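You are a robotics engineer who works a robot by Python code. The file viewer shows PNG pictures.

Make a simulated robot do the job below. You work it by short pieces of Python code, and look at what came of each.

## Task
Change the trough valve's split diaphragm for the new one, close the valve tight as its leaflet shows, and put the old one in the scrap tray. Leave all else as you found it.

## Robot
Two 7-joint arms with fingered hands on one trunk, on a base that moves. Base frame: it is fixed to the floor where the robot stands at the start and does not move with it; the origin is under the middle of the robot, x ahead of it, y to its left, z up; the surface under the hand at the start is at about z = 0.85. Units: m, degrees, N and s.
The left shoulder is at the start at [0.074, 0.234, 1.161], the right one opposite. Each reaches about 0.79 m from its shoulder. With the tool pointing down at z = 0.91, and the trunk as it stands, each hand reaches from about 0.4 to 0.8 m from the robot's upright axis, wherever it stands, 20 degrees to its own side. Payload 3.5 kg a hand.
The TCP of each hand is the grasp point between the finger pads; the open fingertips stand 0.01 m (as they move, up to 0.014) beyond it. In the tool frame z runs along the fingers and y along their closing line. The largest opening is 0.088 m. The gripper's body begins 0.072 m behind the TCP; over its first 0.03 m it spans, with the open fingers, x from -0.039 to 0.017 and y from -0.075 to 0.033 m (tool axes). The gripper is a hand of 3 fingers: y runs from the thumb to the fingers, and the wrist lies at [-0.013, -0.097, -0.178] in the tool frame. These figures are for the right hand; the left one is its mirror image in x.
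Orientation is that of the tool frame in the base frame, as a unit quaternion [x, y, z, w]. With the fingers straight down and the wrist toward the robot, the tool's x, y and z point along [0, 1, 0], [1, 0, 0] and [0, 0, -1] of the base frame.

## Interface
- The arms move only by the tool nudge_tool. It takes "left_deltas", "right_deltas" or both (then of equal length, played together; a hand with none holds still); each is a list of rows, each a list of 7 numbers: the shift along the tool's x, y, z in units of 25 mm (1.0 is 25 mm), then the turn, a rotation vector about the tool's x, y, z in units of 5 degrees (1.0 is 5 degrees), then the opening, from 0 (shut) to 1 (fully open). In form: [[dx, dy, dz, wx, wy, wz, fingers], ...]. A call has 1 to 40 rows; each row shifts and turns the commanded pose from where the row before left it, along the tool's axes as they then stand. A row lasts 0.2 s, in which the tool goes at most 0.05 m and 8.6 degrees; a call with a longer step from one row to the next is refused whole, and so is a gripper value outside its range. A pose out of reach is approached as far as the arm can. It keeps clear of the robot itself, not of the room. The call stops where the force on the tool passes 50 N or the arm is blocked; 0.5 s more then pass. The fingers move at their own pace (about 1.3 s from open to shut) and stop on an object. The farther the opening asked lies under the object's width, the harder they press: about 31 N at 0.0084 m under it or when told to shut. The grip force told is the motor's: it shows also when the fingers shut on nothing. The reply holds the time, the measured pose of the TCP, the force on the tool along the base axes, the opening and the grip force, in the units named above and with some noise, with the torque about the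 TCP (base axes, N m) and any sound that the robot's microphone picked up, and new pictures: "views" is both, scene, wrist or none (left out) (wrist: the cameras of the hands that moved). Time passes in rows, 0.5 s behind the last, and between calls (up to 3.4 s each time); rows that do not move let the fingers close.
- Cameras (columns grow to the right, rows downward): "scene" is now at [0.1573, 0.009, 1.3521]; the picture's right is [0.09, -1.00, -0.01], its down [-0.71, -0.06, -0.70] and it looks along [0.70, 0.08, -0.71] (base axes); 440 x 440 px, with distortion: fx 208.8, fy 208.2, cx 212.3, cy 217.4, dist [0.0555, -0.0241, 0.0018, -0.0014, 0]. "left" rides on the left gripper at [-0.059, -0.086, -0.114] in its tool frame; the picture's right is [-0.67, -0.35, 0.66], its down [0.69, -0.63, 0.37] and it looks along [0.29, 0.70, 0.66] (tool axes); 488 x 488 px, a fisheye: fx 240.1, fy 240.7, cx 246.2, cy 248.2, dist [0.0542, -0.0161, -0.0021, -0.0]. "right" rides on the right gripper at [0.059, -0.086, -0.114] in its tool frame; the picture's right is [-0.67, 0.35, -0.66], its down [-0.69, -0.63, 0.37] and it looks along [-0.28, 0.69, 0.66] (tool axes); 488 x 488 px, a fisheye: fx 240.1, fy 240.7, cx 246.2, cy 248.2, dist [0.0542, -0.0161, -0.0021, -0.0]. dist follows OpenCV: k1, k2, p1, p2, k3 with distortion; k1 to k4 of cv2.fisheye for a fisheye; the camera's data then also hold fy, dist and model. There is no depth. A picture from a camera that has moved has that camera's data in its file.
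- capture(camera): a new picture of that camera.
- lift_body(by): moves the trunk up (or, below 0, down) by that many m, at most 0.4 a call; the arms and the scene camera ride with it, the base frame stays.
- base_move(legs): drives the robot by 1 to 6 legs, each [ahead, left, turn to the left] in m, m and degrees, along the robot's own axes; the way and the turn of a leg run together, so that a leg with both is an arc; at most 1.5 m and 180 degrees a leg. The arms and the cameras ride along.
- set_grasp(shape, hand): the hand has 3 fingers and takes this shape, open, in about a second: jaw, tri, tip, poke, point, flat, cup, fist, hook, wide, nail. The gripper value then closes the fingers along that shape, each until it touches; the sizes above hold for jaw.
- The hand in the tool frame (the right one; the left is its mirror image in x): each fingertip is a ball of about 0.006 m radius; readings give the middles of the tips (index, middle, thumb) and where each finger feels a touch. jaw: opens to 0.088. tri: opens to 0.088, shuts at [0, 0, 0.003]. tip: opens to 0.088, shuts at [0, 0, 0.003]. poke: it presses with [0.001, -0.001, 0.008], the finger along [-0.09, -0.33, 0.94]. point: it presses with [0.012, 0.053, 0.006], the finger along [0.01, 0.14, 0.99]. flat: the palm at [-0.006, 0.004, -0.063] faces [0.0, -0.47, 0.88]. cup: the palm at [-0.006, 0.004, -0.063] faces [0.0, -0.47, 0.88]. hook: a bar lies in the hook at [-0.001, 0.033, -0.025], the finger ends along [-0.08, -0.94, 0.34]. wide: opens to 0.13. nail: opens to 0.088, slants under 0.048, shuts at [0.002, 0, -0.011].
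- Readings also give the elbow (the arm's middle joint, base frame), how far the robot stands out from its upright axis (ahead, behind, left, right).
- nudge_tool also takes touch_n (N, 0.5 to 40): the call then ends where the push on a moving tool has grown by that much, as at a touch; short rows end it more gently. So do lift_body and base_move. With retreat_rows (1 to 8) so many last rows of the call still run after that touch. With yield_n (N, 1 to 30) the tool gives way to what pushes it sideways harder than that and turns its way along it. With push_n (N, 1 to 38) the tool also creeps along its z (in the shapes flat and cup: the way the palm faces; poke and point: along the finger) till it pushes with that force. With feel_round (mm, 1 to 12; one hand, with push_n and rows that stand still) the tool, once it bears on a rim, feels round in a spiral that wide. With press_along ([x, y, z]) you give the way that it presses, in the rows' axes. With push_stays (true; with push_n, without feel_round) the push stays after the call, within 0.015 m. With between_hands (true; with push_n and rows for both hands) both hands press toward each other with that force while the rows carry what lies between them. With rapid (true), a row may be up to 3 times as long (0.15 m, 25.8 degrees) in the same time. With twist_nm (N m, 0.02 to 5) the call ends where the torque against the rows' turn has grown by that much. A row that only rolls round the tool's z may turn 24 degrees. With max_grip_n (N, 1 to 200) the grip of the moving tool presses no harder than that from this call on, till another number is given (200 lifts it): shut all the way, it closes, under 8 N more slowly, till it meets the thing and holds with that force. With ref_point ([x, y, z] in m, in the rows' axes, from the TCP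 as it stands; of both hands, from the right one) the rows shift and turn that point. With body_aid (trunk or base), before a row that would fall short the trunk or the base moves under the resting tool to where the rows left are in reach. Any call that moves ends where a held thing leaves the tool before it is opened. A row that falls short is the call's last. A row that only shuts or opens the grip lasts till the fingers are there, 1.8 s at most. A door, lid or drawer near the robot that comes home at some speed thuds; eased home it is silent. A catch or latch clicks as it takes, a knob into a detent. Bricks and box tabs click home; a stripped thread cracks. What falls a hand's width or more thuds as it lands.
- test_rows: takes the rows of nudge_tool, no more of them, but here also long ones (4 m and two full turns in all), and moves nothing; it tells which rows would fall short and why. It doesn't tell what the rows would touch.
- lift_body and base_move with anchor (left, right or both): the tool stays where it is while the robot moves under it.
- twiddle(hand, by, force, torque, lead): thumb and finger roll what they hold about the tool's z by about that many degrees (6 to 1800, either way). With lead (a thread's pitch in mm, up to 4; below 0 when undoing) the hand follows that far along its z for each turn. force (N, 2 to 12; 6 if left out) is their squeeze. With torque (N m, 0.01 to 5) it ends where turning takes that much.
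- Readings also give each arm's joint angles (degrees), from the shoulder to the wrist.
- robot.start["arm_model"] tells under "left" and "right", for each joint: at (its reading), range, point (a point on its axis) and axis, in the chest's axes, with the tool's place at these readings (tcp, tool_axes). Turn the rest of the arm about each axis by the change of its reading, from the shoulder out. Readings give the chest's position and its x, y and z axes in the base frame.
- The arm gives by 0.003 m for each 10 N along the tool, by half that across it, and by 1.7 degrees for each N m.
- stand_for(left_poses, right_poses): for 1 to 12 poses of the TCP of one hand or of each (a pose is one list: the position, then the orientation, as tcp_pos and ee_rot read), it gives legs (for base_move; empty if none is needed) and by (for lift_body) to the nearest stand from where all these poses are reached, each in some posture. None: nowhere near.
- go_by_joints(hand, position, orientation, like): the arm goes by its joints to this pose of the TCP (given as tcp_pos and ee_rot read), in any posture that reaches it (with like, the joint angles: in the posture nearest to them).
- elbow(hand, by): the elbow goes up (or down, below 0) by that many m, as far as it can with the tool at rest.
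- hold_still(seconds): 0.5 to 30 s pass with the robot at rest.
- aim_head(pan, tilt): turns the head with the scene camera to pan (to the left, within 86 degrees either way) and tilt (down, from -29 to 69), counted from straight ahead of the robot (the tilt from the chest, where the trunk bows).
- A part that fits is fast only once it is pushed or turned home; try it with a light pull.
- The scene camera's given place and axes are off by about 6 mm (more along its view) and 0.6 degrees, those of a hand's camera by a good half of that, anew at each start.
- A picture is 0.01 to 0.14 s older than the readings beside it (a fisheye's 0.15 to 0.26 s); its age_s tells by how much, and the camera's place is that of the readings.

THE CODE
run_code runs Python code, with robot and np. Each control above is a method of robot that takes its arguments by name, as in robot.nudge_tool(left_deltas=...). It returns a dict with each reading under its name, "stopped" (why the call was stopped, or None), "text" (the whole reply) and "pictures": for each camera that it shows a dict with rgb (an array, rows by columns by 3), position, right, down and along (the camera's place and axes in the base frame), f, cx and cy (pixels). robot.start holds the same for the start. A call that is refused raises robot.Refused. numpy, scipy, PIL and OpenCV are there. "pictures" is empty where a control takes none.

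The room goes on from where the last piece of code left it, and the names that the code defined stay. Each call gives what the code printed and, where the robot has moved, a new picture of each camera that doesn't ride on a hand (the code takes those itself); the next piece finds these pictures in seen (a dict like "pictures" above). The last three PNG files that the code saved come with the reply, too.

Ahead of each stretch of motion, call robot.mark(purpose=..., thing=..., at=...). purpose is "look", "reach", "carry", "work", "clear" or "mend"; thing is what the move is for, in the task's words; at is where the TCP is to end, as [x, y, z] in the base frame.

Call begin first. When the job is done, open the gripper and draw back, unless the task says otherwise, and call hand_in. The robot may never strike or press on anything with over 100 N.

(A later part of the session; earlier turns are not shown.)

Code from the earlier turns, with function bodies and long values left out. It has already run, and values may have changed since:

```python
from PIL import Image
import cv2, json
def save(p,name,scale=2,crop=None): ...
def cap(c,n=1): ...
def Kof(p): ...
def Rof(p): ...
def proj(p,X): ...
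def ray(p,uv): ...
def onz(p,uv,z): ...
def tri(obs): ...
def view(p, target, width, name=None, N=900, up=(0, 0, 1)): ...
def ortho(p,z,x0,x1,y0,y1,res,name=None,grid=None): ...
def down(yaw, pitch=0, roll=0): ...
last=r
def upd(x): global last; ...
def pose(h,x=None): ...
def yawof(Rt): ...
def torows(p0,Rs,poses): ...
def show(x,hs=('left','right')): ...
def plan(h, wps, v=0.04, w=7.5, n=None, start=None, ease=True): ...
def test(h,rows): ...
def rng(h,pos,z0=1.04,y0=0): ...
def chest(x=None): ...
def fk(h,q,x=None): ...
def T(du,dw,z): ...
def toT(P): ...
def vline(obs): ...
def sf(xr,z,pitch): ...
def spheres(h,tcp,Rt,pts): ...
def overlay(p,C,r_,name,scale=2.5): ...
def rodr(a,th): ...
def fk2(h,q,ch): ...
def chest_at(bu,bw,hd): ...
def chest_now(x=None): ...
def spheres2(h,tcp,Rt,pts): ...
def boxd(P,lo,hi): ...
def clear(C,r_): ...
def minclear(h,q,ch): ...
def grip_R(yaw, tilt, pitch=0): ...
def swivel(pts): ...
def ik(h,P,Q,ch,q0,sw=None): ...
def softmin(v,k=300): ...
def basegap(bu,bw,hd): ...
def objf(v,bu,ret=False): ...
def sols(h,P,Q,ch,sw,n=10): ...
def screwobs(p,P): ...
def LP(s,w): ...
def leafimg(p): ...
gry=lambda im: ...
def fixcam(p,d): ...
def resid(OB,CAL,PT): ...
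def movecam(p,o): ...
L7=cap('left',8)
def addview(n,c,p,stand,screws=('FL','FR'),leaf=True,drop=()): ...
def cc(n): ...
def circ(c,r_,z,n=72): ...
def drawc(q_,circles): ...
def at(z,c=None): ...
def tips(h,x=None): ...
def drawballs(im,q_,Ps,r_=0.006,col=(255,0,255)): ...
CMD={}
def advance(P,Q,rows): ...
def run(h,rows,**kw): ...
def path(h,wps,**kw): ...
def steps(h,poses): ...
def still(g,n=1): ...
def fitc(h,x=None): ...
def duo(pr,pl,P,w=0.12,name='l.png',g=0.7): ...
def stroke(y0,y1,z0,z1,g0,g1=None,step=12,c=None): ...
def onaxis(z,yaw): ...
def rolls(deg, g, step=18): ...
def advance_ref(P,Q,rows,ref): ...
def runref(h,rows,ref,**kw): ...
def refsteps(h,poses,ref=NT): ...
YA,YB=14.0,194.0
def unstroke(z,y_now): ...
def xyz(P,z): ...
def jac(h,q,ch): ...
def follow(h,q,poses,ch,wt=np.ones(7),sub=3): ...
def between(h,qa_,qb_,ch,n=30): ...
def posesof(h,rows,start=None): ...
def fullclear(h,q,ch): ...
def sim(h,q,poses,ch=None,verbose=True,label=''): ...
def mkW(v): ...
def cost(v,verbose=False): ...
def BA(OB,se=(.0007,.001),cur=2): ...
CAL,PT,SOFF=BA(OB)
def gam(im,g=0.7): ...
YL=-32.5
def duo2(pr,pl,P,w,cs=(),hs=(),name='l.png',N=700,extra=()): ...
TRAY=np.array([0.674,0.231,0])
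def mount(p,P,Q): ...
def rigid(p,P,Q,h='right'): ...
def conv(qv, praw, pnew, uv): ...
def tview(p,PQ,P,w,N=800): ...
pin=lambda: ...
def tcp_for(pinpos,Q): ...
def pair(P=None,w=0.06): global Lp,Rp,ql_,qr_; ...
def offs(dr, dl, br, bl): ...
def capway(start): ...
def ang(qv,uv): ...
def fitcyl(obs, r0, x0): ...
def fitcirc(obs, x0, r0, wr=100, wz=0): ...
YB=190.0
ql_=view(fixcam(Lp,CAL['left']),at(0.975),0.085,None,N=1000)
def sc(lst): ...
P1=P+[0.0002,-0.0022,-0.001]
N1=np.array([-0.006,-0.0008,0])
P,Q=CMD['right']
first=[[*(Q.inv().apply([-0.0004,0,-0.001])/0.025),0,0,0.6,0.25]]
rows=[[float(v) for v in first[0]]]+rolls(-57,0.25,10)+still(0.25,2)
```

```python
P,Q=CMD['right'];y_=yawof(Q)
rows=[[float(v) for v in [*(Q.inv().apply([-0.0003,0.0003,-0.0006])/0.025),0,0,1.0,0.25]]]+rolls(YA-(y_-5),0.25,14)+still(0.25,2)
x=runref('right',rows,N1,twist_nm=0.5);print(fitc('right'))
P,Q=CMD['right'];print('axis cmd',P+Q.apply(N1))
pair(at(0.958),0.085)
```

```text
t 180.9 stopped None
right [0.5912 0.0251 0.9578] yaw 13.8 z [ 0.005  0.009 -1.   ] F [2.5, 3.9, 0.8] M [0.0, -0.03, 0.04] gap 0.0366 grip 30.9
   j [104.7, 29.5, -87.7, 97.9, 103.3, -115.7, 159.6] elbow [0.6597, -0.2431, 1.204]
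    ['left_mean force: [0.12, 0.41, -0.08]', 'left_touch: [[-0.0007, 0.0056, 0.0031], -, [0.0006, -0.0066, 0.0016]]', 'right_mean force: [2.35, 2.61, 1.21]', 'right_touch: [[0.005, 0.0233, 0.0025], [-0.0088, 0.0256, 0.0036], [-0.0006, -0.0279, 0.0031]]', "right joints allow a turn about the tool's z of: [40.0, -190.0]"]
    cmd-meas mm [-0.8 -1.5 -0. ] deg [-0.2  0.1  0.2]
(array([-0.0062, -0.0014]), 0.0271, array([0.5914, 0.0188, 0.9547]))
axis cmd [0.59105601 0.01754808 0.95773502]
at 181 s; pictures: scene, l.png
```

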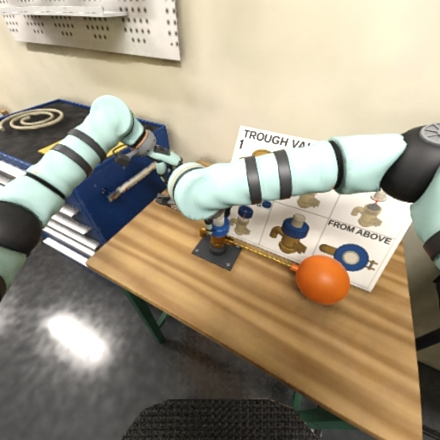

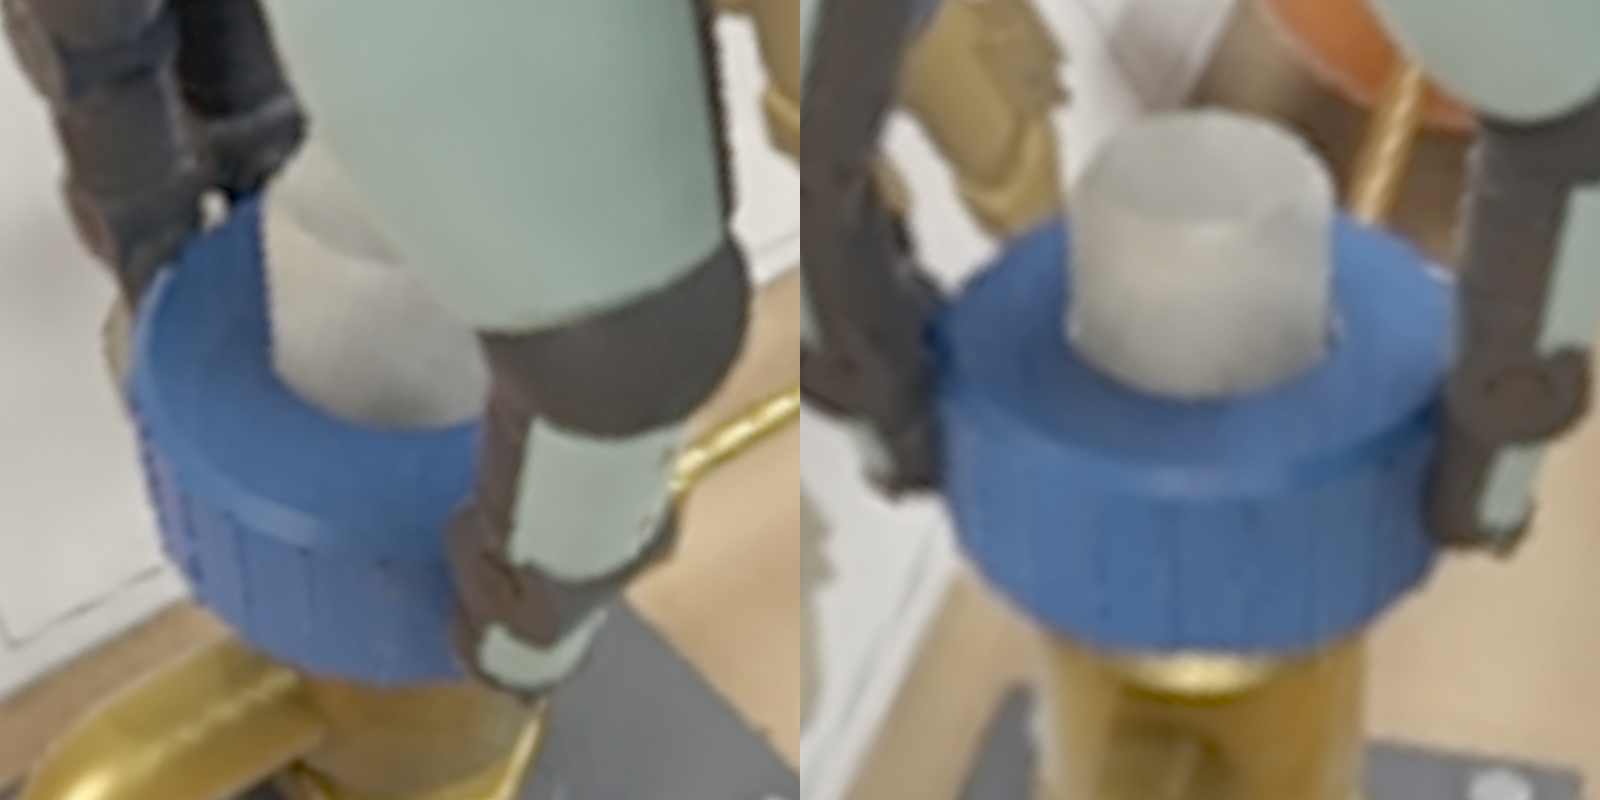

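```python
C=np.array([0.5914,0.0179,0]);NT=np.array([-0.004,-0.0008,0]);done=176;zg=0.9575
def tstroke(z,deg,step=15):
    y_=yawof(CMD['right'][1])%360
    return still(0.82)+refsteps('right',[(at(z),down(y_+6),0.82)])+rolls(YB-(y_+6),0.82,20)+still(0.25)+[[0,0,0.0008/0.025,0,0,0.8,0.25]]+rolls(-(deg-4),0.25,step)+still(0.25,2)
for i in range(4):
    x=runref('right',tstroke(zg,176),NT,twist_nm=0.4);done+=176;zg-=0.0008;print(done,fitc('right'))
    if x['stopped'] or np.hypot(*x['right_mean force'][:2])>14: break
pair(at(0.958),0.085)
```

```text
t 188.7 stopped None
right [0.5913 0.0235 0.9555] yaw 14.1 z [ 0.  0. -1.] F [-3.9, 12.3, -0.5] M [0.02, -0.01, 0.05] gap 0.0378 grip 31.2
   j [105.3, 30.1, -88.9, 98.7, 103.4, -114.3, 159.4] elbow [0.6624, -0.2431, 1.2102]
    ['left_mean force: [-0.02, 0.2, 0.25]', 'left_touch: [[-0.0011, 0.0065, 0.0041], -, [0.0, -0.0061, 0.0017]]', 'right_mean force: [-3.75, 10.47, 0.25]', 'right_touch: [[0.005, 0.0264, 0.0036], [-0.0076, 0.0272, 0.0028], [0.0011, -0.026, 0.0031]]', "right joints allow a turn about the tool's z of: [40.0, -190.0]"]
    cmd-meas mm [ 0.8 -4.1  1.2] deg [ 0.   0.  -0.1]
352 (array([-0.003 ,  0.0006]), 0.027, array([0.5926, 0.0208, 0.9523]))
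t 197.1 stopped None
right [0.5914 0.0231 0.9551] yaw 14.4 z [-0.002 -0.006 -1.   ] F [-3.7, 12.3, 0.2] M [0.06, 0.01, 0.04] gap 0.0374 grip 31.0
   j [106.1, 30.0, -89.7, 98.4, 103.6, -113.0, 158.5] elbow [0.6598, -0.244, 1.2135]
    ['left_mean force: [0.34, 0.34, 0.44]', 'left_touch: [[-0.0007, 0.0058, 0.0034], -, [0.0001, -0.0048, 0.002]]', 'right_mean force: [-3.92, 12.22, 0.83]', 'right_touch: [[0.0048, 0.0252, 0.0028], [-0.0093, 0.027, 0.0041], [0.0033, -0.0259, 0.0032]]', "right joints allow a turn about the tool's z of: [40.0, -190.0]"]
    cmd-meas mm [ 0.7 -3.7  0.8] deg [ 0.3 -0.1 -0.4]
528 (array([-0.0056, -0.0001]), 0.0273, array([0.5927, 0.0176, 0.9518]))
t 205.8 stopped None
right [0.5907 0.025  0.9532] yaw 14.1 z [-0.005  0.004 -1.   ] F [-4.3, 11.4, -0.1] M [0.0, -0.03, 0.06] gap 0.0374 grip 30.9
   j [107.2, 30.0, -91.4, 98.6, 103.2, -110.9, 158.8] elbow [0.659, -0.2422, 1.2192]
    ['left_mean force: [-0.1, 0.19, 0.13]', 'left_touch: [[-0.0007, 0.0058, 0.0031], -, [-0.0002, -0.0062, 0.002]]', 'right_mean force: [-3.8, 11.13, 0.16]', 'right_touch: [[0.0048, 0.0255, 0.0035], [-0.0089, 0.0272, 0.0025], [0.0037, -0.0256, 0.0026]]', "right joints allow a turn about the tool's z of: [40.0, -190.0]"]
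    cmd-meas mm [ 1.4 -5.6  1.9] deg [-0.2 -0.3 -0.1]
704 (array([-0.0053,  0.0002]), 0.0273, array([0.5921, 0.0199, 0.9503]))
t 215.2 stopped None
right [0.5905 0.0245 0.9537] yaw 14.0 z [-0.006 -0.001 -1.   ] F [-3.3, 7.3, 0.1] M [0.04, -0.03, 0.03] gap 0.0384 grip 31.0
   j [108.5, 29.8, -92.7, 98.4, 103.6, -109.1, 158.0] elbow [0.6569, -0.2432, 1.2225]
    ['left_mean force: [-0.06, 0.01, 0.02]', 'left_touch: [[-0.0004, 0.0055, 0.0032], -, [-0.0009, -0.006, 0.0024]]', 'right_mean force: [-3.5, 7.3, 0.06]', 'right_touch: [[0.005, 0.0261, 0.0027], [-0.0087, 0.0276, 0.003], [0.0039, -0.0251, 0.002]]', "right joints allow a turn about the tool's z of: [40.0, -190.0]"]
    cmd-meas mm [ 1.6 -5.1  0.6] deg [ 0.  -0.3  0. ]
880 (array([-0.0047,  0.0007]), 0.0272, array([0.5923, 0.0201, 0.9511]))
at 215 s; pictures: scene, l.png
```

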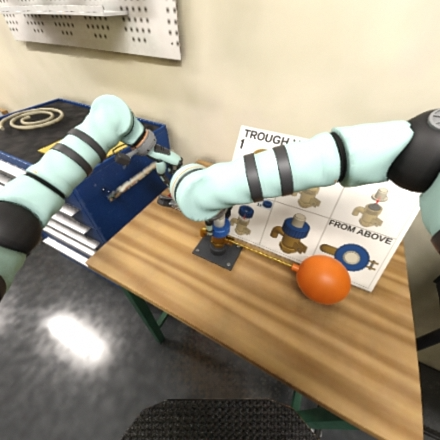

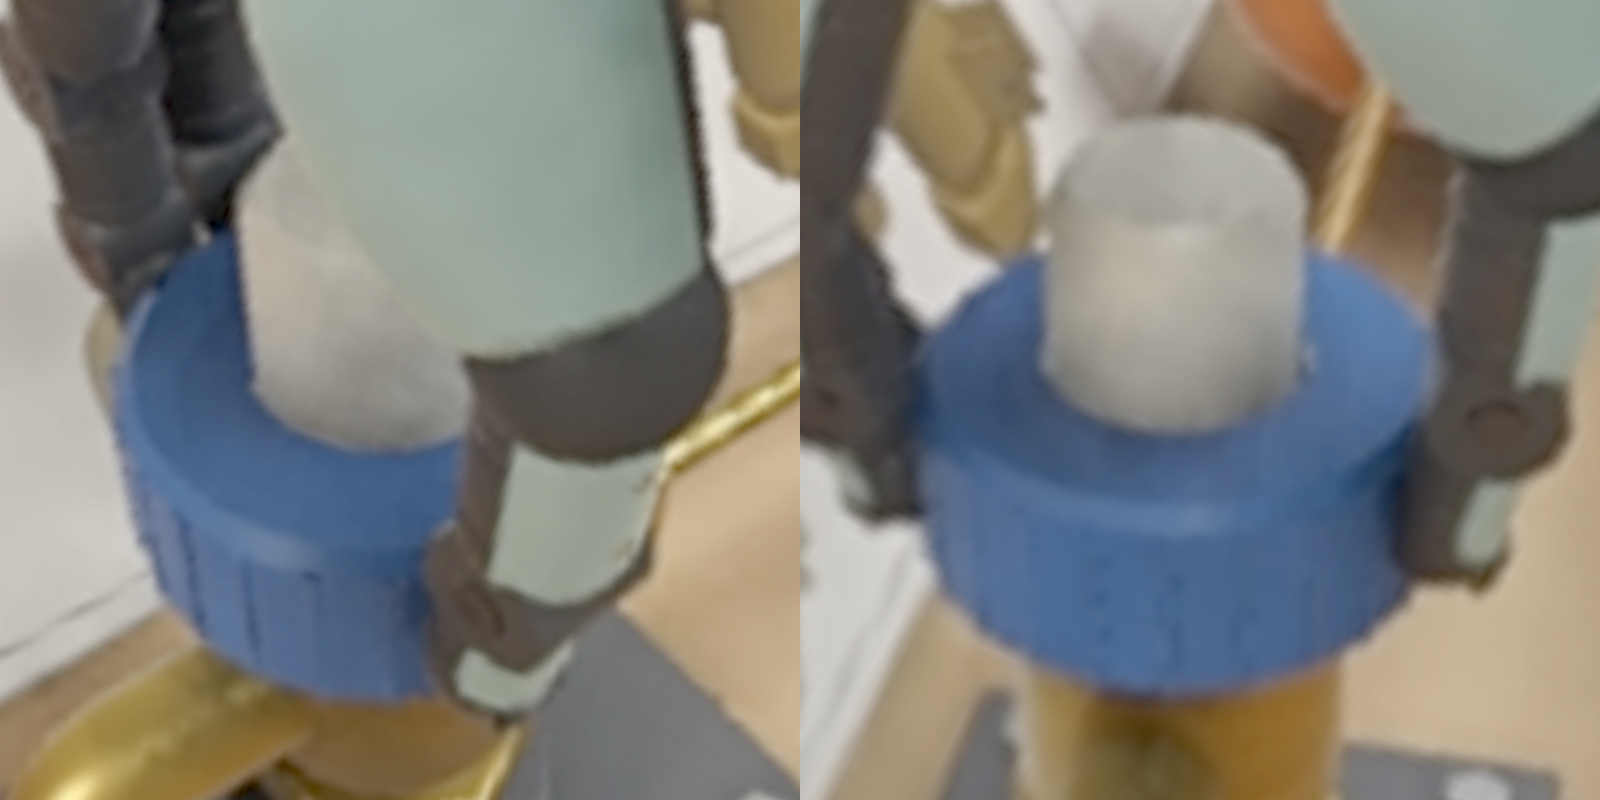

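```python
C=np.array([0.5912,0.0190,0])
for i in range(2):
    rows=tstroke(zg,176,step=8.5);print(len(rows))
    x=runref('right',rows,NT,twist_nm=0.35);zg-=0.0008
    done+=YB-yawof(pose('right')[1])%360;print(done,fitc('right'))
    if x['stopped']: break
pair(at(0.958),0.085)
```

```text
38
t 225.6 stopped None
right [0.5905 0.0232 0.9515] yaw 14.1 z [-0.004  0.001 -1.   ] F [-3.7, 8.2, 0.9] M [0.01, -0.01, 0.03] gap 0.0375 grip 31.1
   j [109.8, 29.8, -94.4, 98.5, 103.6, -107.2, 157.6] elbow [0.6567, -0.2405, 1.2294]
    ['left_mean force: [-0.05, -0.18, -0.29]', 'left_touch: [[-0.0013, 0.0046, 0.0031], -, [-0.0006, -0.007, 0.0032]]', 'right_mean force: [-2.81, 7.02, -0.33]', 'right_touch: [[0.0053, 0.0247, 0.0031], [-0.0082, 0.0275, 0.0041], [0.0026, -0.0272, 0.0023]]', "right joints allow a turn about the tool's z of: [40.0, -190.0]"]
    cmd-meas mm [ 1.4 -2.7  2. ] deg [-0.1 -0.3 -0.1]
1055.8703040305168 (array([-0.007 , -0.0007]), 0.0282, array([0.5915, 0.0162, 0.9483]))
38
t 234.3 stopped stopped in row 29 (right hand): the torque grew by the amount asked; the commanded pose is now the measured one
right [0.5868 0.0188 0.9524] yaw 81.2 z [-0.008  0.003 -1.   ] F [-3.5, 2.0, 0.4] M [0.02, 0.05, 0.37] gap 0.0384 grip 31.4
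   j [88.5, 46.4, -74.5, 109.4, 79.3, -71.0, 72.0] elbow [0.7216, -0.3332, 1.155]
    ['left_touch: [[-0.0024, 0.0055, 0.0042], -, [0.0008, -0.0062, 0.0034]]', 'right_touch: [[0.0048, 0.0259, 0.0032], [-0.0088, 0.028, 0.0047], [-0.0002, -0.0257, 0.0026]]', "right joints allow a turn about the tool's z of: [100.0, -120.0]", 'stopped in row 29 (right hand): the torque grew by the amount asked; the commanded pose is now the measured one']
    cmd-meas mm [0. 0. 0.] deg [0. 0. 0.]
1164.7031918974023 (array([-0.006 ,  0.0009]), 0.0272, array([0.5929, 0.0188, 0.9489]))
at 234 s; pictures: scene, l.png
```

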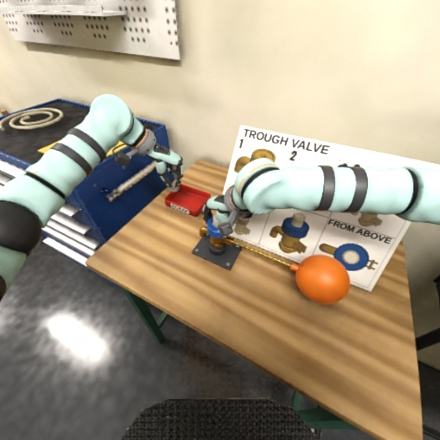

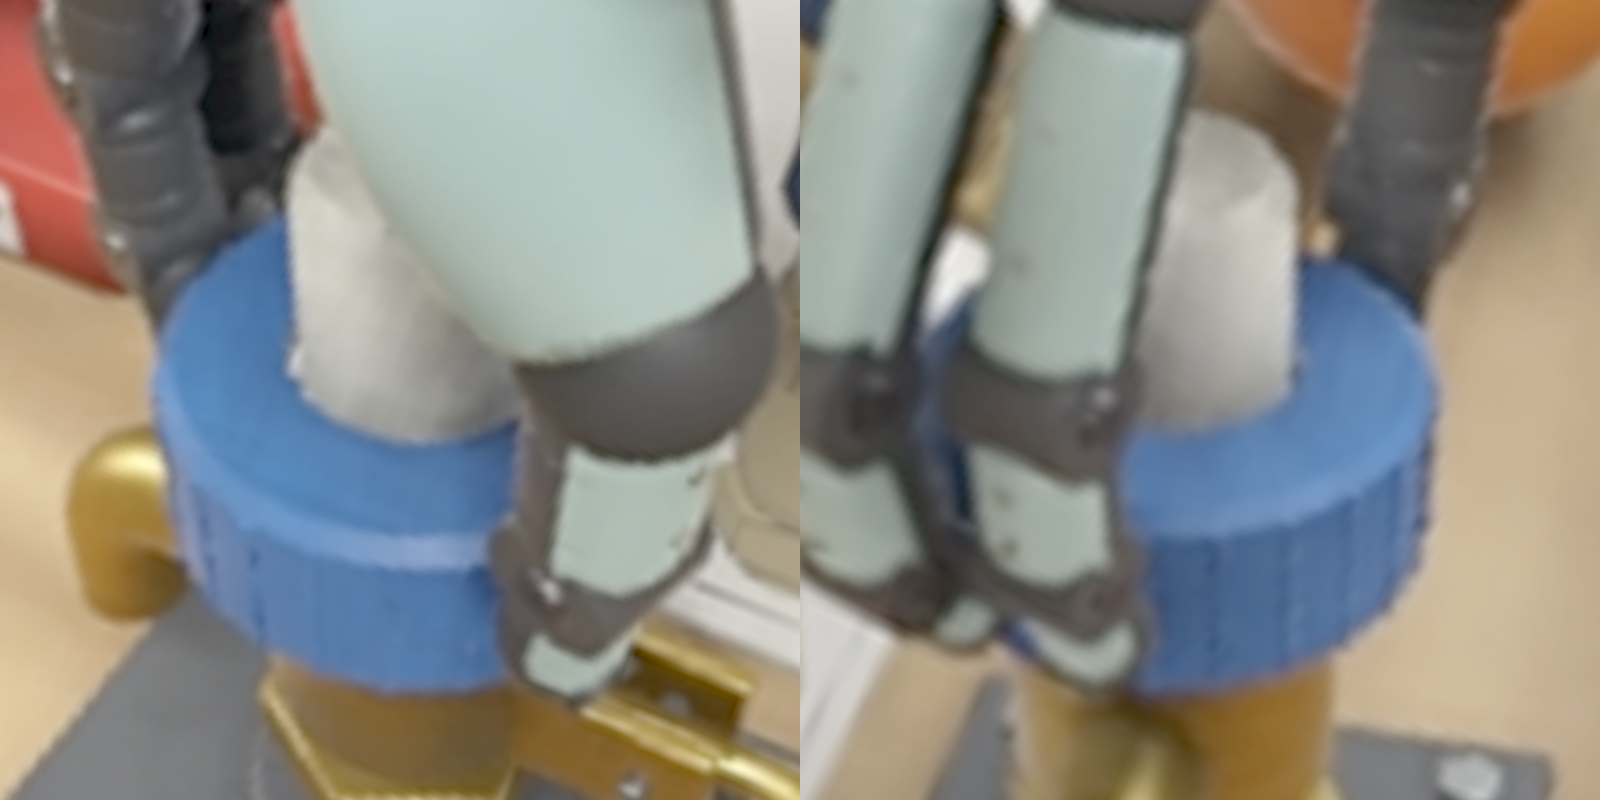

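```python
N2=np.array([-0.005,0,0])
def tighten(deg,tw,step=2.0):
    n=int(round(deg/step))
    x=runref('right',[[0,0,0,0,0,step/5,0.25]]*n+still(0.25,2),N2,twist_nm=tw)
    print('yaw',round(yawof(pose('right')[1]),1),'Mz',x['right_moment'][2],[l for l in x['text'].split('\n') if 'sound' in l or 'click' in l or 'crack' in l]);return x
Rb4=cap('right',8)
x=tighten(10,0.3)
Raf=cap('right',8)
PQ=pose('right');ims=[tview(p,PQ,PQ[0],0.09,N=700)['rgb'] for p in (Rb4,Raf)];Image.fromarray(np.hstack(ims)).save('l.png')
```

```text
t 236.6 stopped None
right [0.5851 0.0214 0.9513] yaw 71.8 z [-0.012  0.002 -1.   ] F [-8.5, 6.6, 0.3] M [0.05, 0.02, 0.45] gap 0.0372 grip 31.1
   j [90.1, 44.8, -76.1, 110.1, 77.7, -77.5, 86.4] elbow [0.7171, -0.3245, 1.1561]
    ['left_mean force: [0.01, 0.03, 0.39]', 'left_touch: [[-0.0016, 0.0062, 0.0037], -, [-0.0007, -0.0064, 0.0035]]', 'right_mean force: [-7.94, 4.82, -0.01]', 'right_touch: [[0.0043, 0.0245, 0.0034], [-0.0072, 0.0281, 0.0032], [0.0033, -0.0244, 0.0017]]', "right joints allow a turn about the tool's z of: [90.0, -130.0]"]
    cmd-meas mm [ 1.9 -1.8  1.1] deg [ 0.  -0.2 -0.6]
yaw 71.8 Mz 0.45 []
at 237 s; pictures: scene, l.png
```

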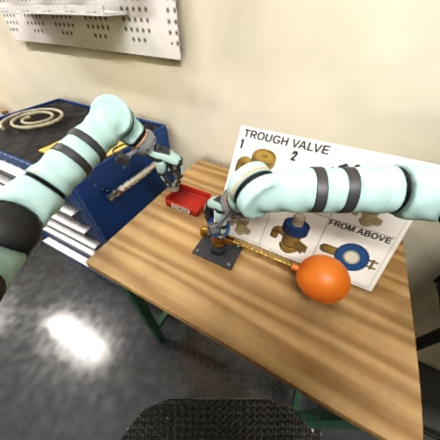

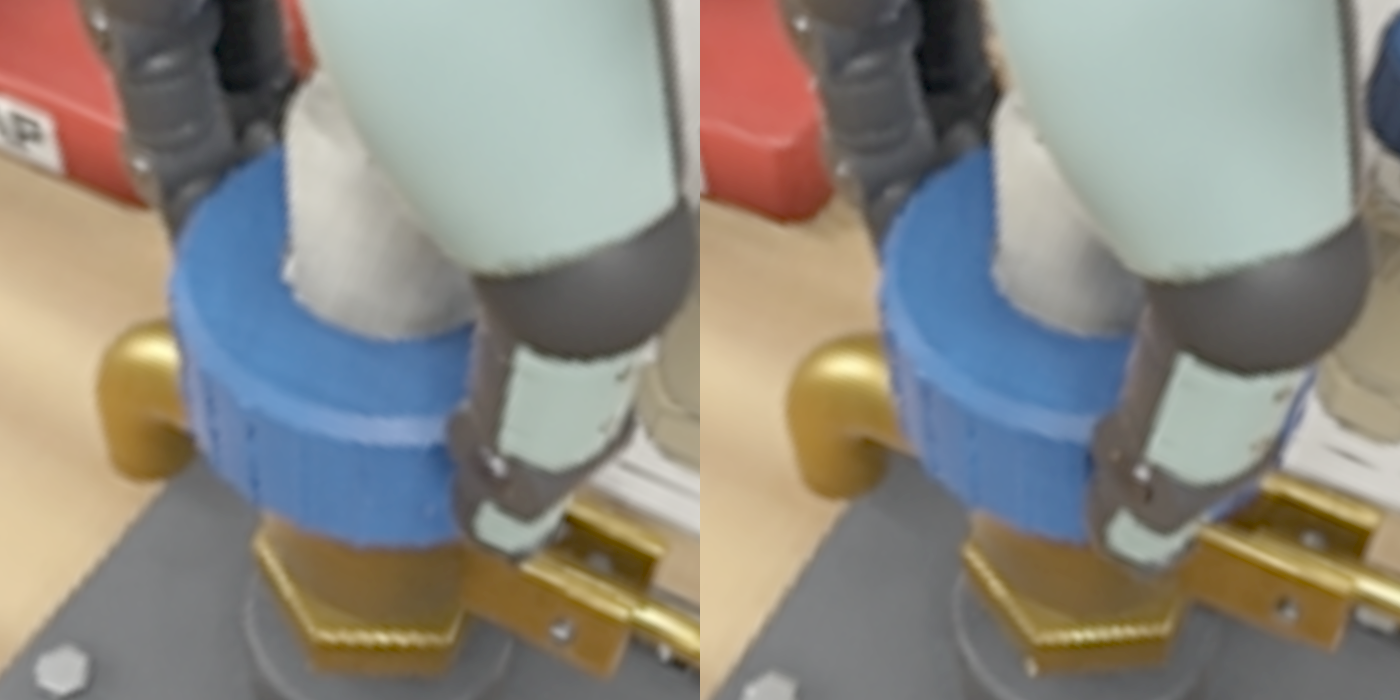

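```python
def unwrap(p,c,z0,z1,a0,a1,r_=0.0278,res=0.25):
    A_,Zg=np.meshgrid(np.radians(np.arange(a0,a1,res)),np.arange(z1,z0,-0.00015))
    X=np.stack([c[0]+r_*np.cos(A_).ravel(),c[1]+r_*np.sin(A_).ravel(),Zg.ravel()],1)
    m=proj(p,X).astype(np.float32).reshape(*A_.shape,2);return cv2.remap(p['rgb'],m[...,0],m[...,1],cv2.INTER_CUBIC)
def enh(im):
    g=im.astype(np.float32);b=cv2.GaussianBlur(g,(0,0),14);return np.clip(128+(g-b)*6,0,255).astype(np.uint8)
Ln=cap('left',24)
a=[unwrap(fixcam(p,CAL['left']),[0.5927,0.019],0.936,0.966,30,210) for p in (Lp,Ln)]
Image.fromarray(np.vstack([np.hstack([v,enh(v)]) for v in a])).save('l.png')
ql2=view(fixcam(Ln,CAL['left']),at(0.958),0.085,None,N=800)
Image.fromarray(np.hstack([ql_['rgb'],gam(ql2['rgb'],0.55)])).save('r.png');print(last['right_fingertips'])
```

```text
[[0.0061, 0.0273, 0.0033], [-0.0066, 0.0315, 0.0046], [0.0036, -0.0271, 0.0027]]
at 237 s; pictures: l.png, r.png
```

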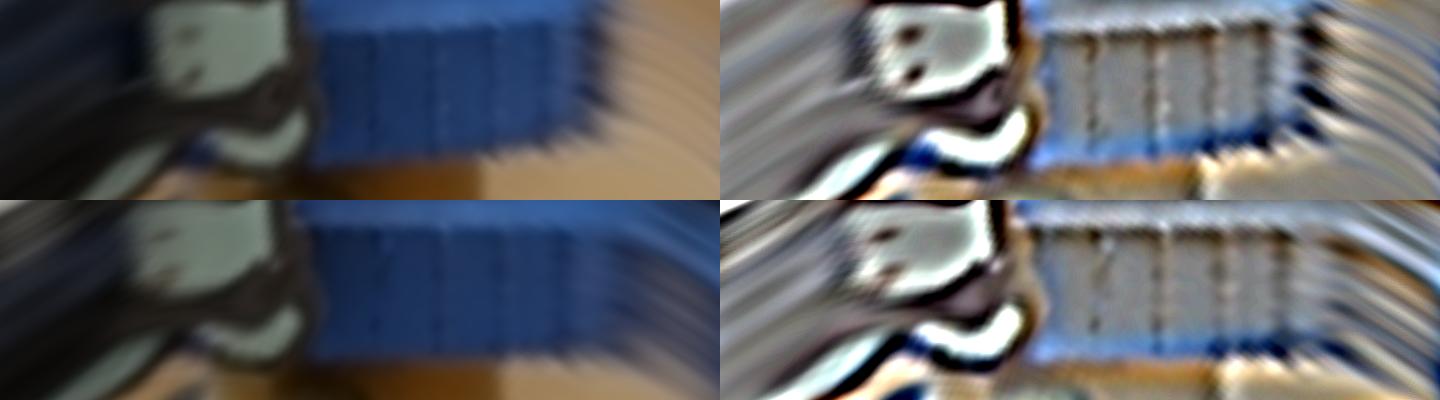

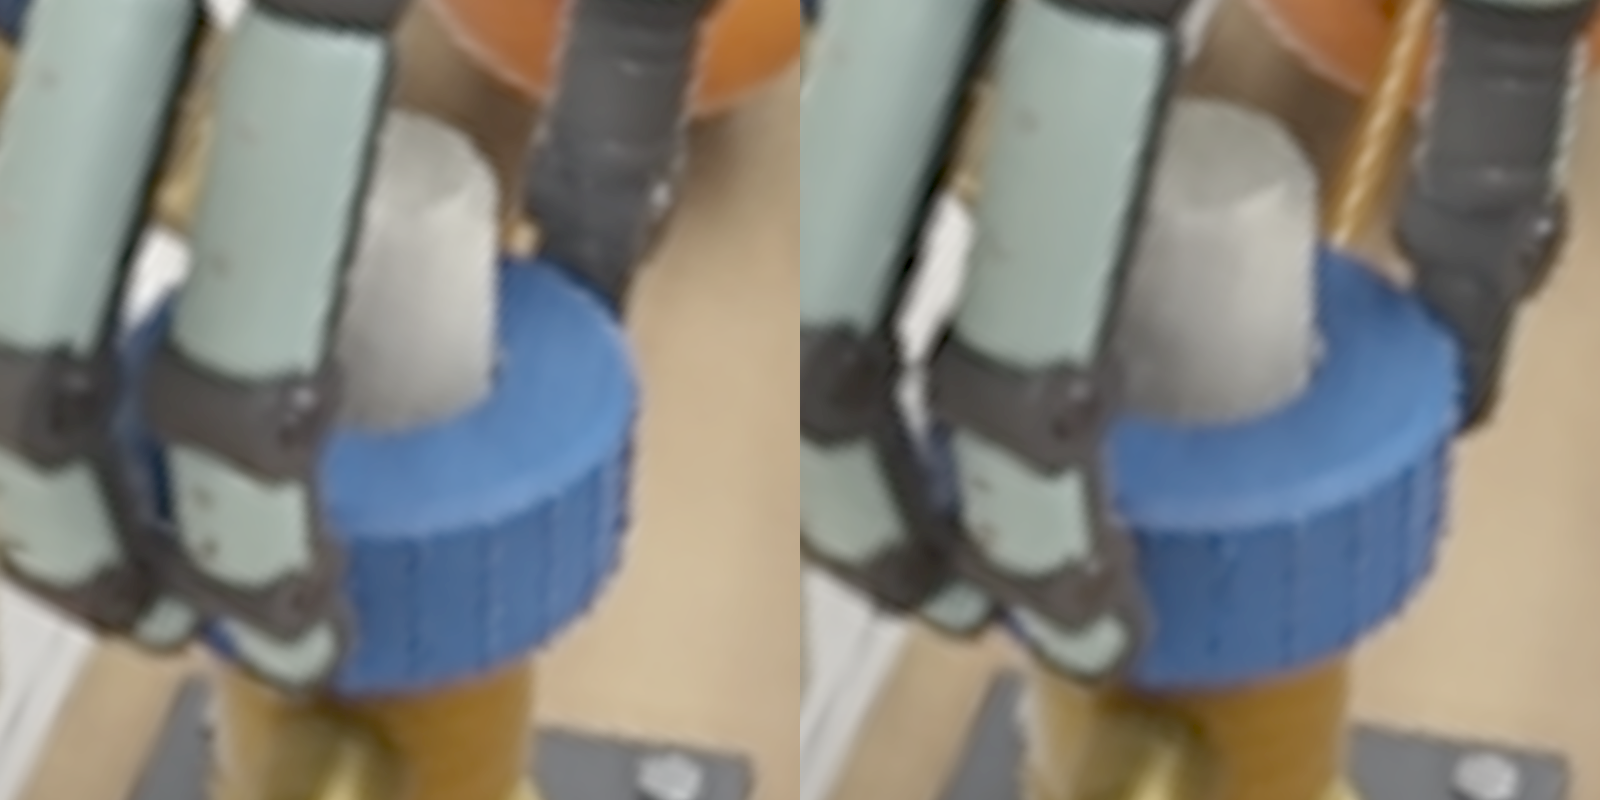

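```python
robot.mark(purpose='work',thing='ring nut of the trough valve',at=list(at(0.9535)))
C=np.array([0.5922,0.0187,0]);N3=np.array([-0.0005,-0.0005,0])
rows=still(0.78)+steps('right',[(at(0.9535)-down(y_).apply(N3),down(y_),0.78) for y_ in (77,84,89)])+still(0.78)+still(0.0)+still(0.0,2)
x=run('right',rows);print(fitc('right'),x['right_fingertips'])
La=cap('left',24);Ra=cap('right',24);PQa=pose('right')
```

```text
t 240.8 stopped None
right [0.5913 0.017  0.953 ] yaw 88.5 z [ 0.004 -0.006 -1.   ] F [-1.5, -0.2, 0.1] M [-0.04, 0.02, 0.03] gap 0.0399 grip 30.9
   j [87.5, 47.4, -73.3, 107.4, 83.5, -66.9, 58.7] elbow [0.7237, -0.3401, 1.1515]
    ['left_mean force: [-0.03, 0.09, 0.03]', 'left_touch: [[-0.0025, 0.0058, 0.0036], -, [-0.0015, -0.0062, 0.0031]]', 'right_mean force: [-0.23, 0.27, -0.08]', 'right_touch: [[0.0044, 0.0282, 0.0027], [-0.0083, 0.0271, 0.0027], [-0.0006, -0.0261, 0.0028]]', "right joints allow a turn about the tool's z of: [110.0, -110.0]"]
    cmd-meas mm [0.4 2.2 0.5] deg [0.3 0.2 0.5]
(array([0.0003, 0.0012]), 0.0273, array([0.591 , 0.0182, 0.9503])) [[0.006, 0.0302, 0.0029], [-0.0093, 0.0298, 0.0028], [0.0016, -0.0295, 0.0034]]
at 241 s; pictures: scene
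```

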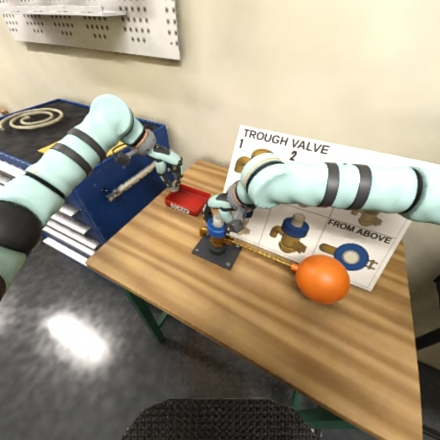

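```python
N2=np.array([0,0.0005,0])
x=tighten(16,0.62);print(fitc('right'),x['right_fingertips'])
Lb=cap('left',24);Rb_=cap('right',24);PQb=pose('right')
def anchored(p,c):
    # shift the camera so that the plate's screws land on their known places
    pc=fixcam(p,CAL[c]);ks=('FL','BL') if c=='left' else ('FL','FR');d=np.zeros(3)
    ds=[PT[k]-onz(pc,screwobs(pc,PT[k])[0],PT[k][2]) for k in ks];print(c,(np.array(ds)*1e3).round(1))
    pc['position']=pc['position']+np.mean(ds,0);return pc
a=[unwrap(anchored(p,'left'),[0.5925,0.0195],0.936,0.966,30,210) for p in (Lp,Ln,La,Lb)]
Image.fromarray(np.vstack([np.hstack([v,enh(v)]) for v in a])).save('l.png')
```

```text
t 243.2 stopped stopped in row 7 (right hand): the torque grew by the amount asked; the commanded pose is now the measured one
right [0.5895 0.0188 0.9528] yaw 78.7 z [-0.001 -0.008 -1.   ] F [-1.4, 1.5, 1.7] M [0.06, -0.01, 0.7] gap 0.0385 grip 31.2
   j [89.1, 46.2, -74.9, 109.1, 79.7, -73.0, 75.0] elbow [0.7208, -0.3328, 1.1567]
    ['left_touch: [[-0.0016, 0.005, 0.0033], -, [-0.002, -0.0073, 0.003]]', 'right_touch: [[0.0054, 0.0273, 0.0033], [-0.0094, 0.028, 0.0036], [-0.0031, -0.0262, 0.0018]]', "right joints allow a turn about the tool's z of: [100.0, -120.0]", 'stopped in row 7 (right hand): the torque grew by the amount asked; the commanded pose is now the measured one']
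    cmd-meas mm [0. 0. 0.] deg [0. 0. 0.]
yaw 78.7 Mz 0.7 []
(array([-0.0032,  0.0012]), 0.0274, array([0.5929, 0.0194, 0.9499])) [[0.0075, 0.0294, 0.003], [-0.0086, 0.0313, 0.0028], [-0.0022, -0.0299, 0.0013]]
left [[ -1.6  -0.3   0. ]
 [ -6.5 -18.7   0. ]]
left [[ -0.    0.7   0. ]
 [ -4.3 -20.    0. ]]
left [[  1.4  -0.6   0. ]
 [ -2.2 -22.    0. ]]
left [[  1.4  -0.7   0. ]
 [ -0.8 -22.8   0. ]]
at 243 s; pictures: scene, l.png
```

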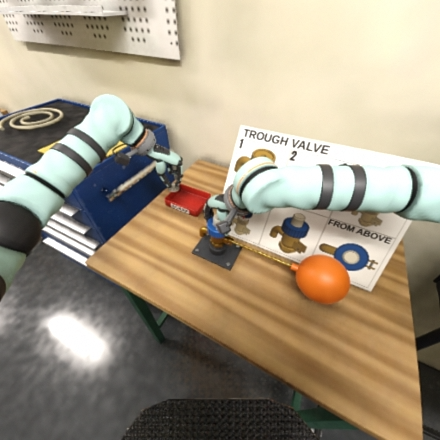

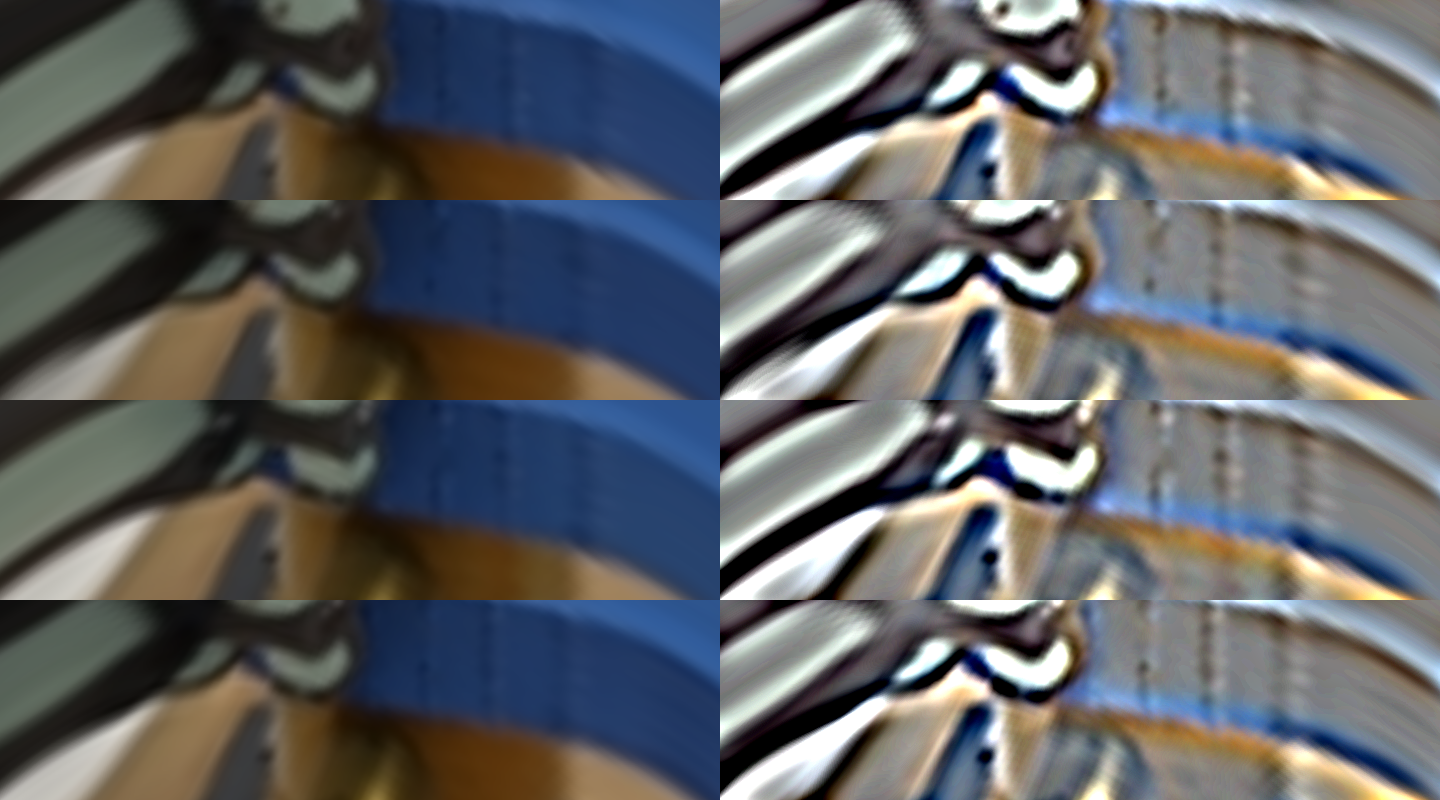

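```python
P,Q=CMD['right'];PE=T(-0.09,-0.035,1.08)
robot.mark(purpose='clear',thing='trough valve',at=list(PE))
rows=still(0.85)+path('right',[(xyz(P,1.015),down(78),0.95),(PE,down(70),1.0)],v=0.028)+still(1.0)
qn=np.array(last['right_joint angles']);qs,mn=sim('right',qn,posesof('right',rows),ch=chest_now())
if min(v[0] for v in mn.values())>0.04:
    x=run('right',rows)
    Lf=cap('left',24);Rf=cap('right',16)
    def anch1(p,c):
        pc=fixcam(p,CAL[c]);pc['position']=pc['position']+PT['FL']-onz(pc,screwobs(pc,PT['FL'])[0],PT['FL'][2]);return pc
    cA=[0.5925,0.0195]
    cs=[(cA,0.0276,0.9635,(255,0,0)),(cA,0.0276,0.9425,(255,255,0)),(cA,0.011,0.9885,(0,255,0))]
    ims=[drawc(view(anch1(p,c),at(0.962),0.085,None,N=600),cs) for c,p in (('left',L7),('left',Lf),('right',Rf))]
    Image.fromarray(np.hstack(ims)).save('l.png')
```

```text
{'leaf': (0.087, 0), 'wedge': (0.087, 0), 'wall': (0.321, 1), 'post': (0.109, 2), 'coat': (0.135, 0), 'table': (0.11, 0), 'ball': (0.139, 0)} lim 18 sw -104 [112.  50. -74. 126. 102. -90. 106.] min|q6| 73
t 246.8 stopped None
right [ 0.5085 -0.0394  1.0814] yaw 68.6 z [ 0.004 -0.003 -1.   ] F [0.1, 0.1, 0.4] M [0.01, 0.01, -0.01] gap 0.0809 grip 0.1
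   j [113.9, 49.8, -74.5, 125.4, 102.7, -91.0, 107.9] elbow [0.6934, -0.3295, 1.2803]
    ['left_touch: [[-0.0031, 0.005, 0.0032], -, [-0.0012, -0.0069, 0.003]]', "right joints allow a turn about the tool's z of: [90.0, -120.0]"]
    cmd-meas mm [ 0.4 -1.8 -1.4] deg [0.2 0.2 1.4]
at 248 s; pictures: scene, l.png
```

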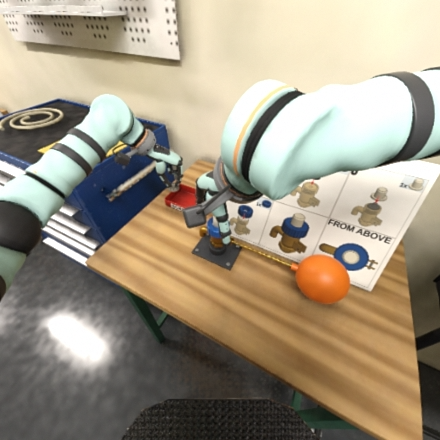

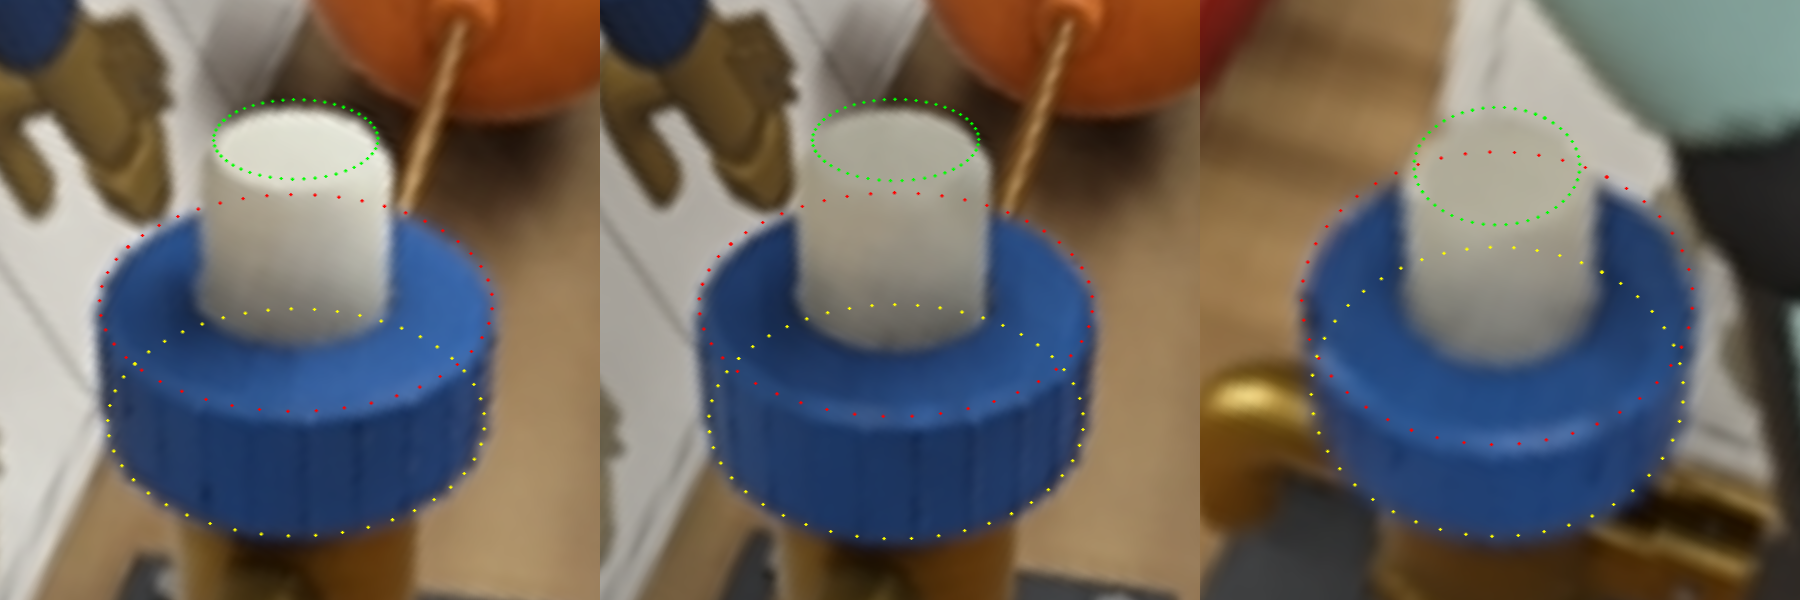

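```python
PT_=TRAY-0.008*np.array([0.86,0.51,0])
ql=np.array(last['left_joint angles']);chn=chest_now()
for yw,pt in [(15,0),(15,8),(20,12),(0,12)]:
    QT=down(yw,pt)
    rows=path('left',[(xyz(0.25*CMD['left'][0]+0.75*PT_,0.94),down((YL+3*yw)/4,pt*0.75),0),(xyz(PT_,0.885),QT,0)],v=0.025)
    print(yw,pt);test('left',rows+torows(xyz(PT_,0.885),QT,[(xyz(PT_,0.864),QT,0)]));sim('left',ql,posesof('left',rows)+[(xyz(PT_,0.866),QT)])
```

```text
15 0
every row is in reach
left fingertips at the last pose, as now bent (base frame): [[0.675, 0.227, 0.862], [0.663, 0.234, 0.914], [0.657, 0.223, 0.862]]
 {'leaf': (0.093, 9), 'wedge': (0.145, 9), 'wall': (0.227, 8), 'post': (0.627, 9), 'coat': (0.609, 1), 'table': (0.023, 9), 'ball': (0.311, 9)} lim 43 sw 66 [ 76.  25. -50.  45.  79. -61.  18.] min|q6| 61
15 8
every row is in reach
left fingertips at the last pose, as now bent (base frame): [[0.676, 0.227, 0.863], [0.656, 0.232, 0.914], [0.657, 0.223, 0.861]]
 {'leaf': (0.098, 9), 'wedge': (0.148, 9), 'wall': (0.231, 8), 'post': (0.628, 9), 'coat': (0.609, 0), 'table': (0.027, 9), 'ball': (0.307, 9)} lim 47 sw 63 [ 70.  28. -47.  55.  70. -54.  21.] min|q6| 54
20 12
every row is in reach
left fingertips at the last pose, as now bent (base frame): [[0.676, 0.227, 0.863], [0.653, 0.23, 0.913], [0.658, 0.222, 0.86]]
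 {'leaf': (0.091, 10), 'wedge': (0.14, 10), 'wall': (0.234, 9), 'post': (0.618, 10), 'coat': (0.609, 0), 'table': (0.026, 10), 'ball': (0.296, 10)} lim 47 sw 62 [ 67.  29. -47.  61.  59. -52.  32.] min|q6| 52
0 12
every row is in reach
left fingertips at the last pose, as now bent (base frame): [[0.676, 0.224, 0.863], [0.655, 0.234, 0.913], [0.657, 0.225, 0.86]]
 {'leaf': (0.103, 1), 'wedge': (0.179, 0), 'wall': (0.234, 7), 'post': (0.66, 8), 'coat': (0.609, 0), 'table': (0.026, 8), 'ball': (0.336, 8)} lim 47 sw 56 [ 68.  27. -40.  49.  87. -53. -12.] min|q6| 53
at 250 s; pictures: scene
```

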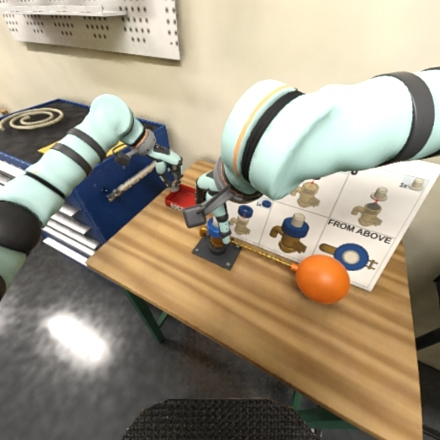

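```python
QT=down(15)
robot.mark(purpose='carry',thing='old split diaphragm',at=list(xyz(PT_,0.867)))
rows=path('left',[(xyz(0.25*CMD['left'][0]+0.75*PT_,0.94),down((YL+3*15)/4),0),(xyz(PT_,0.882),QT,0)],v=0.025)
x=run('left',rows,max_grip_n=7)
x=run('left',steps('left',[(xyz(PT_,z),QT,0) for z in np.arange(0.879,0.860,-0.002)]),touch_n=2.5)
Lt=cap('left',8);view(fixcam(Lt,CAL['left']),xyz(PT_,0.86),0.18,'l.png',N=700);
```

```text
t 252.2 stopped None
left [0.6685 0.2272 0.8808] yaw 14.8 z [ 0.  0. -1.] F [0.6, -0.9, -0.7] M [0.01, 0.01, 0.0] gap 0.0081 grip 6.4
   j [76.2, 26.2, -49.2, 48.3, 78.8, -63.8, 20.7] elbow [0.2931, 0.1255, 1.0677]
    ['left_touch: [[-0.0014, 0.0047, 0.0034], -, [-0.0007, -0.0076, 0.0032]]', "left joints allow a turn about the tool's z of: [20.0, -70.0]"]
    cmd-meas mm [-1.4 -0.3  1.2] deg [ 0.  -0.   0.2]
t 254.4 stopped stopped in row 8 (left hand): the force on the tool changed by as much as was asked; the commanded pose now lies on the row's line, as far along as the tool got
left [0.6672 0.2268 0.8699] yaw 14.8 z [-0.002  0.001 -1.   ] F [0.2, -0.1, 1.6] M [0.0, 0.0, 0.0] gap 0.0086 grip 6.6
   j [75.5, 25.3, -49.3, 47.1, 78.0, -62.2, 19.6] elbow [0.2976, 0.1241, 1.0642]
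    ['left_touch: [[-0.0021, 0.0051, 0.0038], -, [-0.0008, -0.0075, 0.002]]', "left joints allow a turn about the tool's z of: [20.0, -70.0]", "stopped in row 8 (left hand): the force on the tool changed by as much as was asked; the commanded pose now lies on the row's line, as far along as the tool got"]
    cmd-meas mm [0. 0. 0.] deg [0. 0. 0.]
at 255 s; pictures: scene, l.png
```

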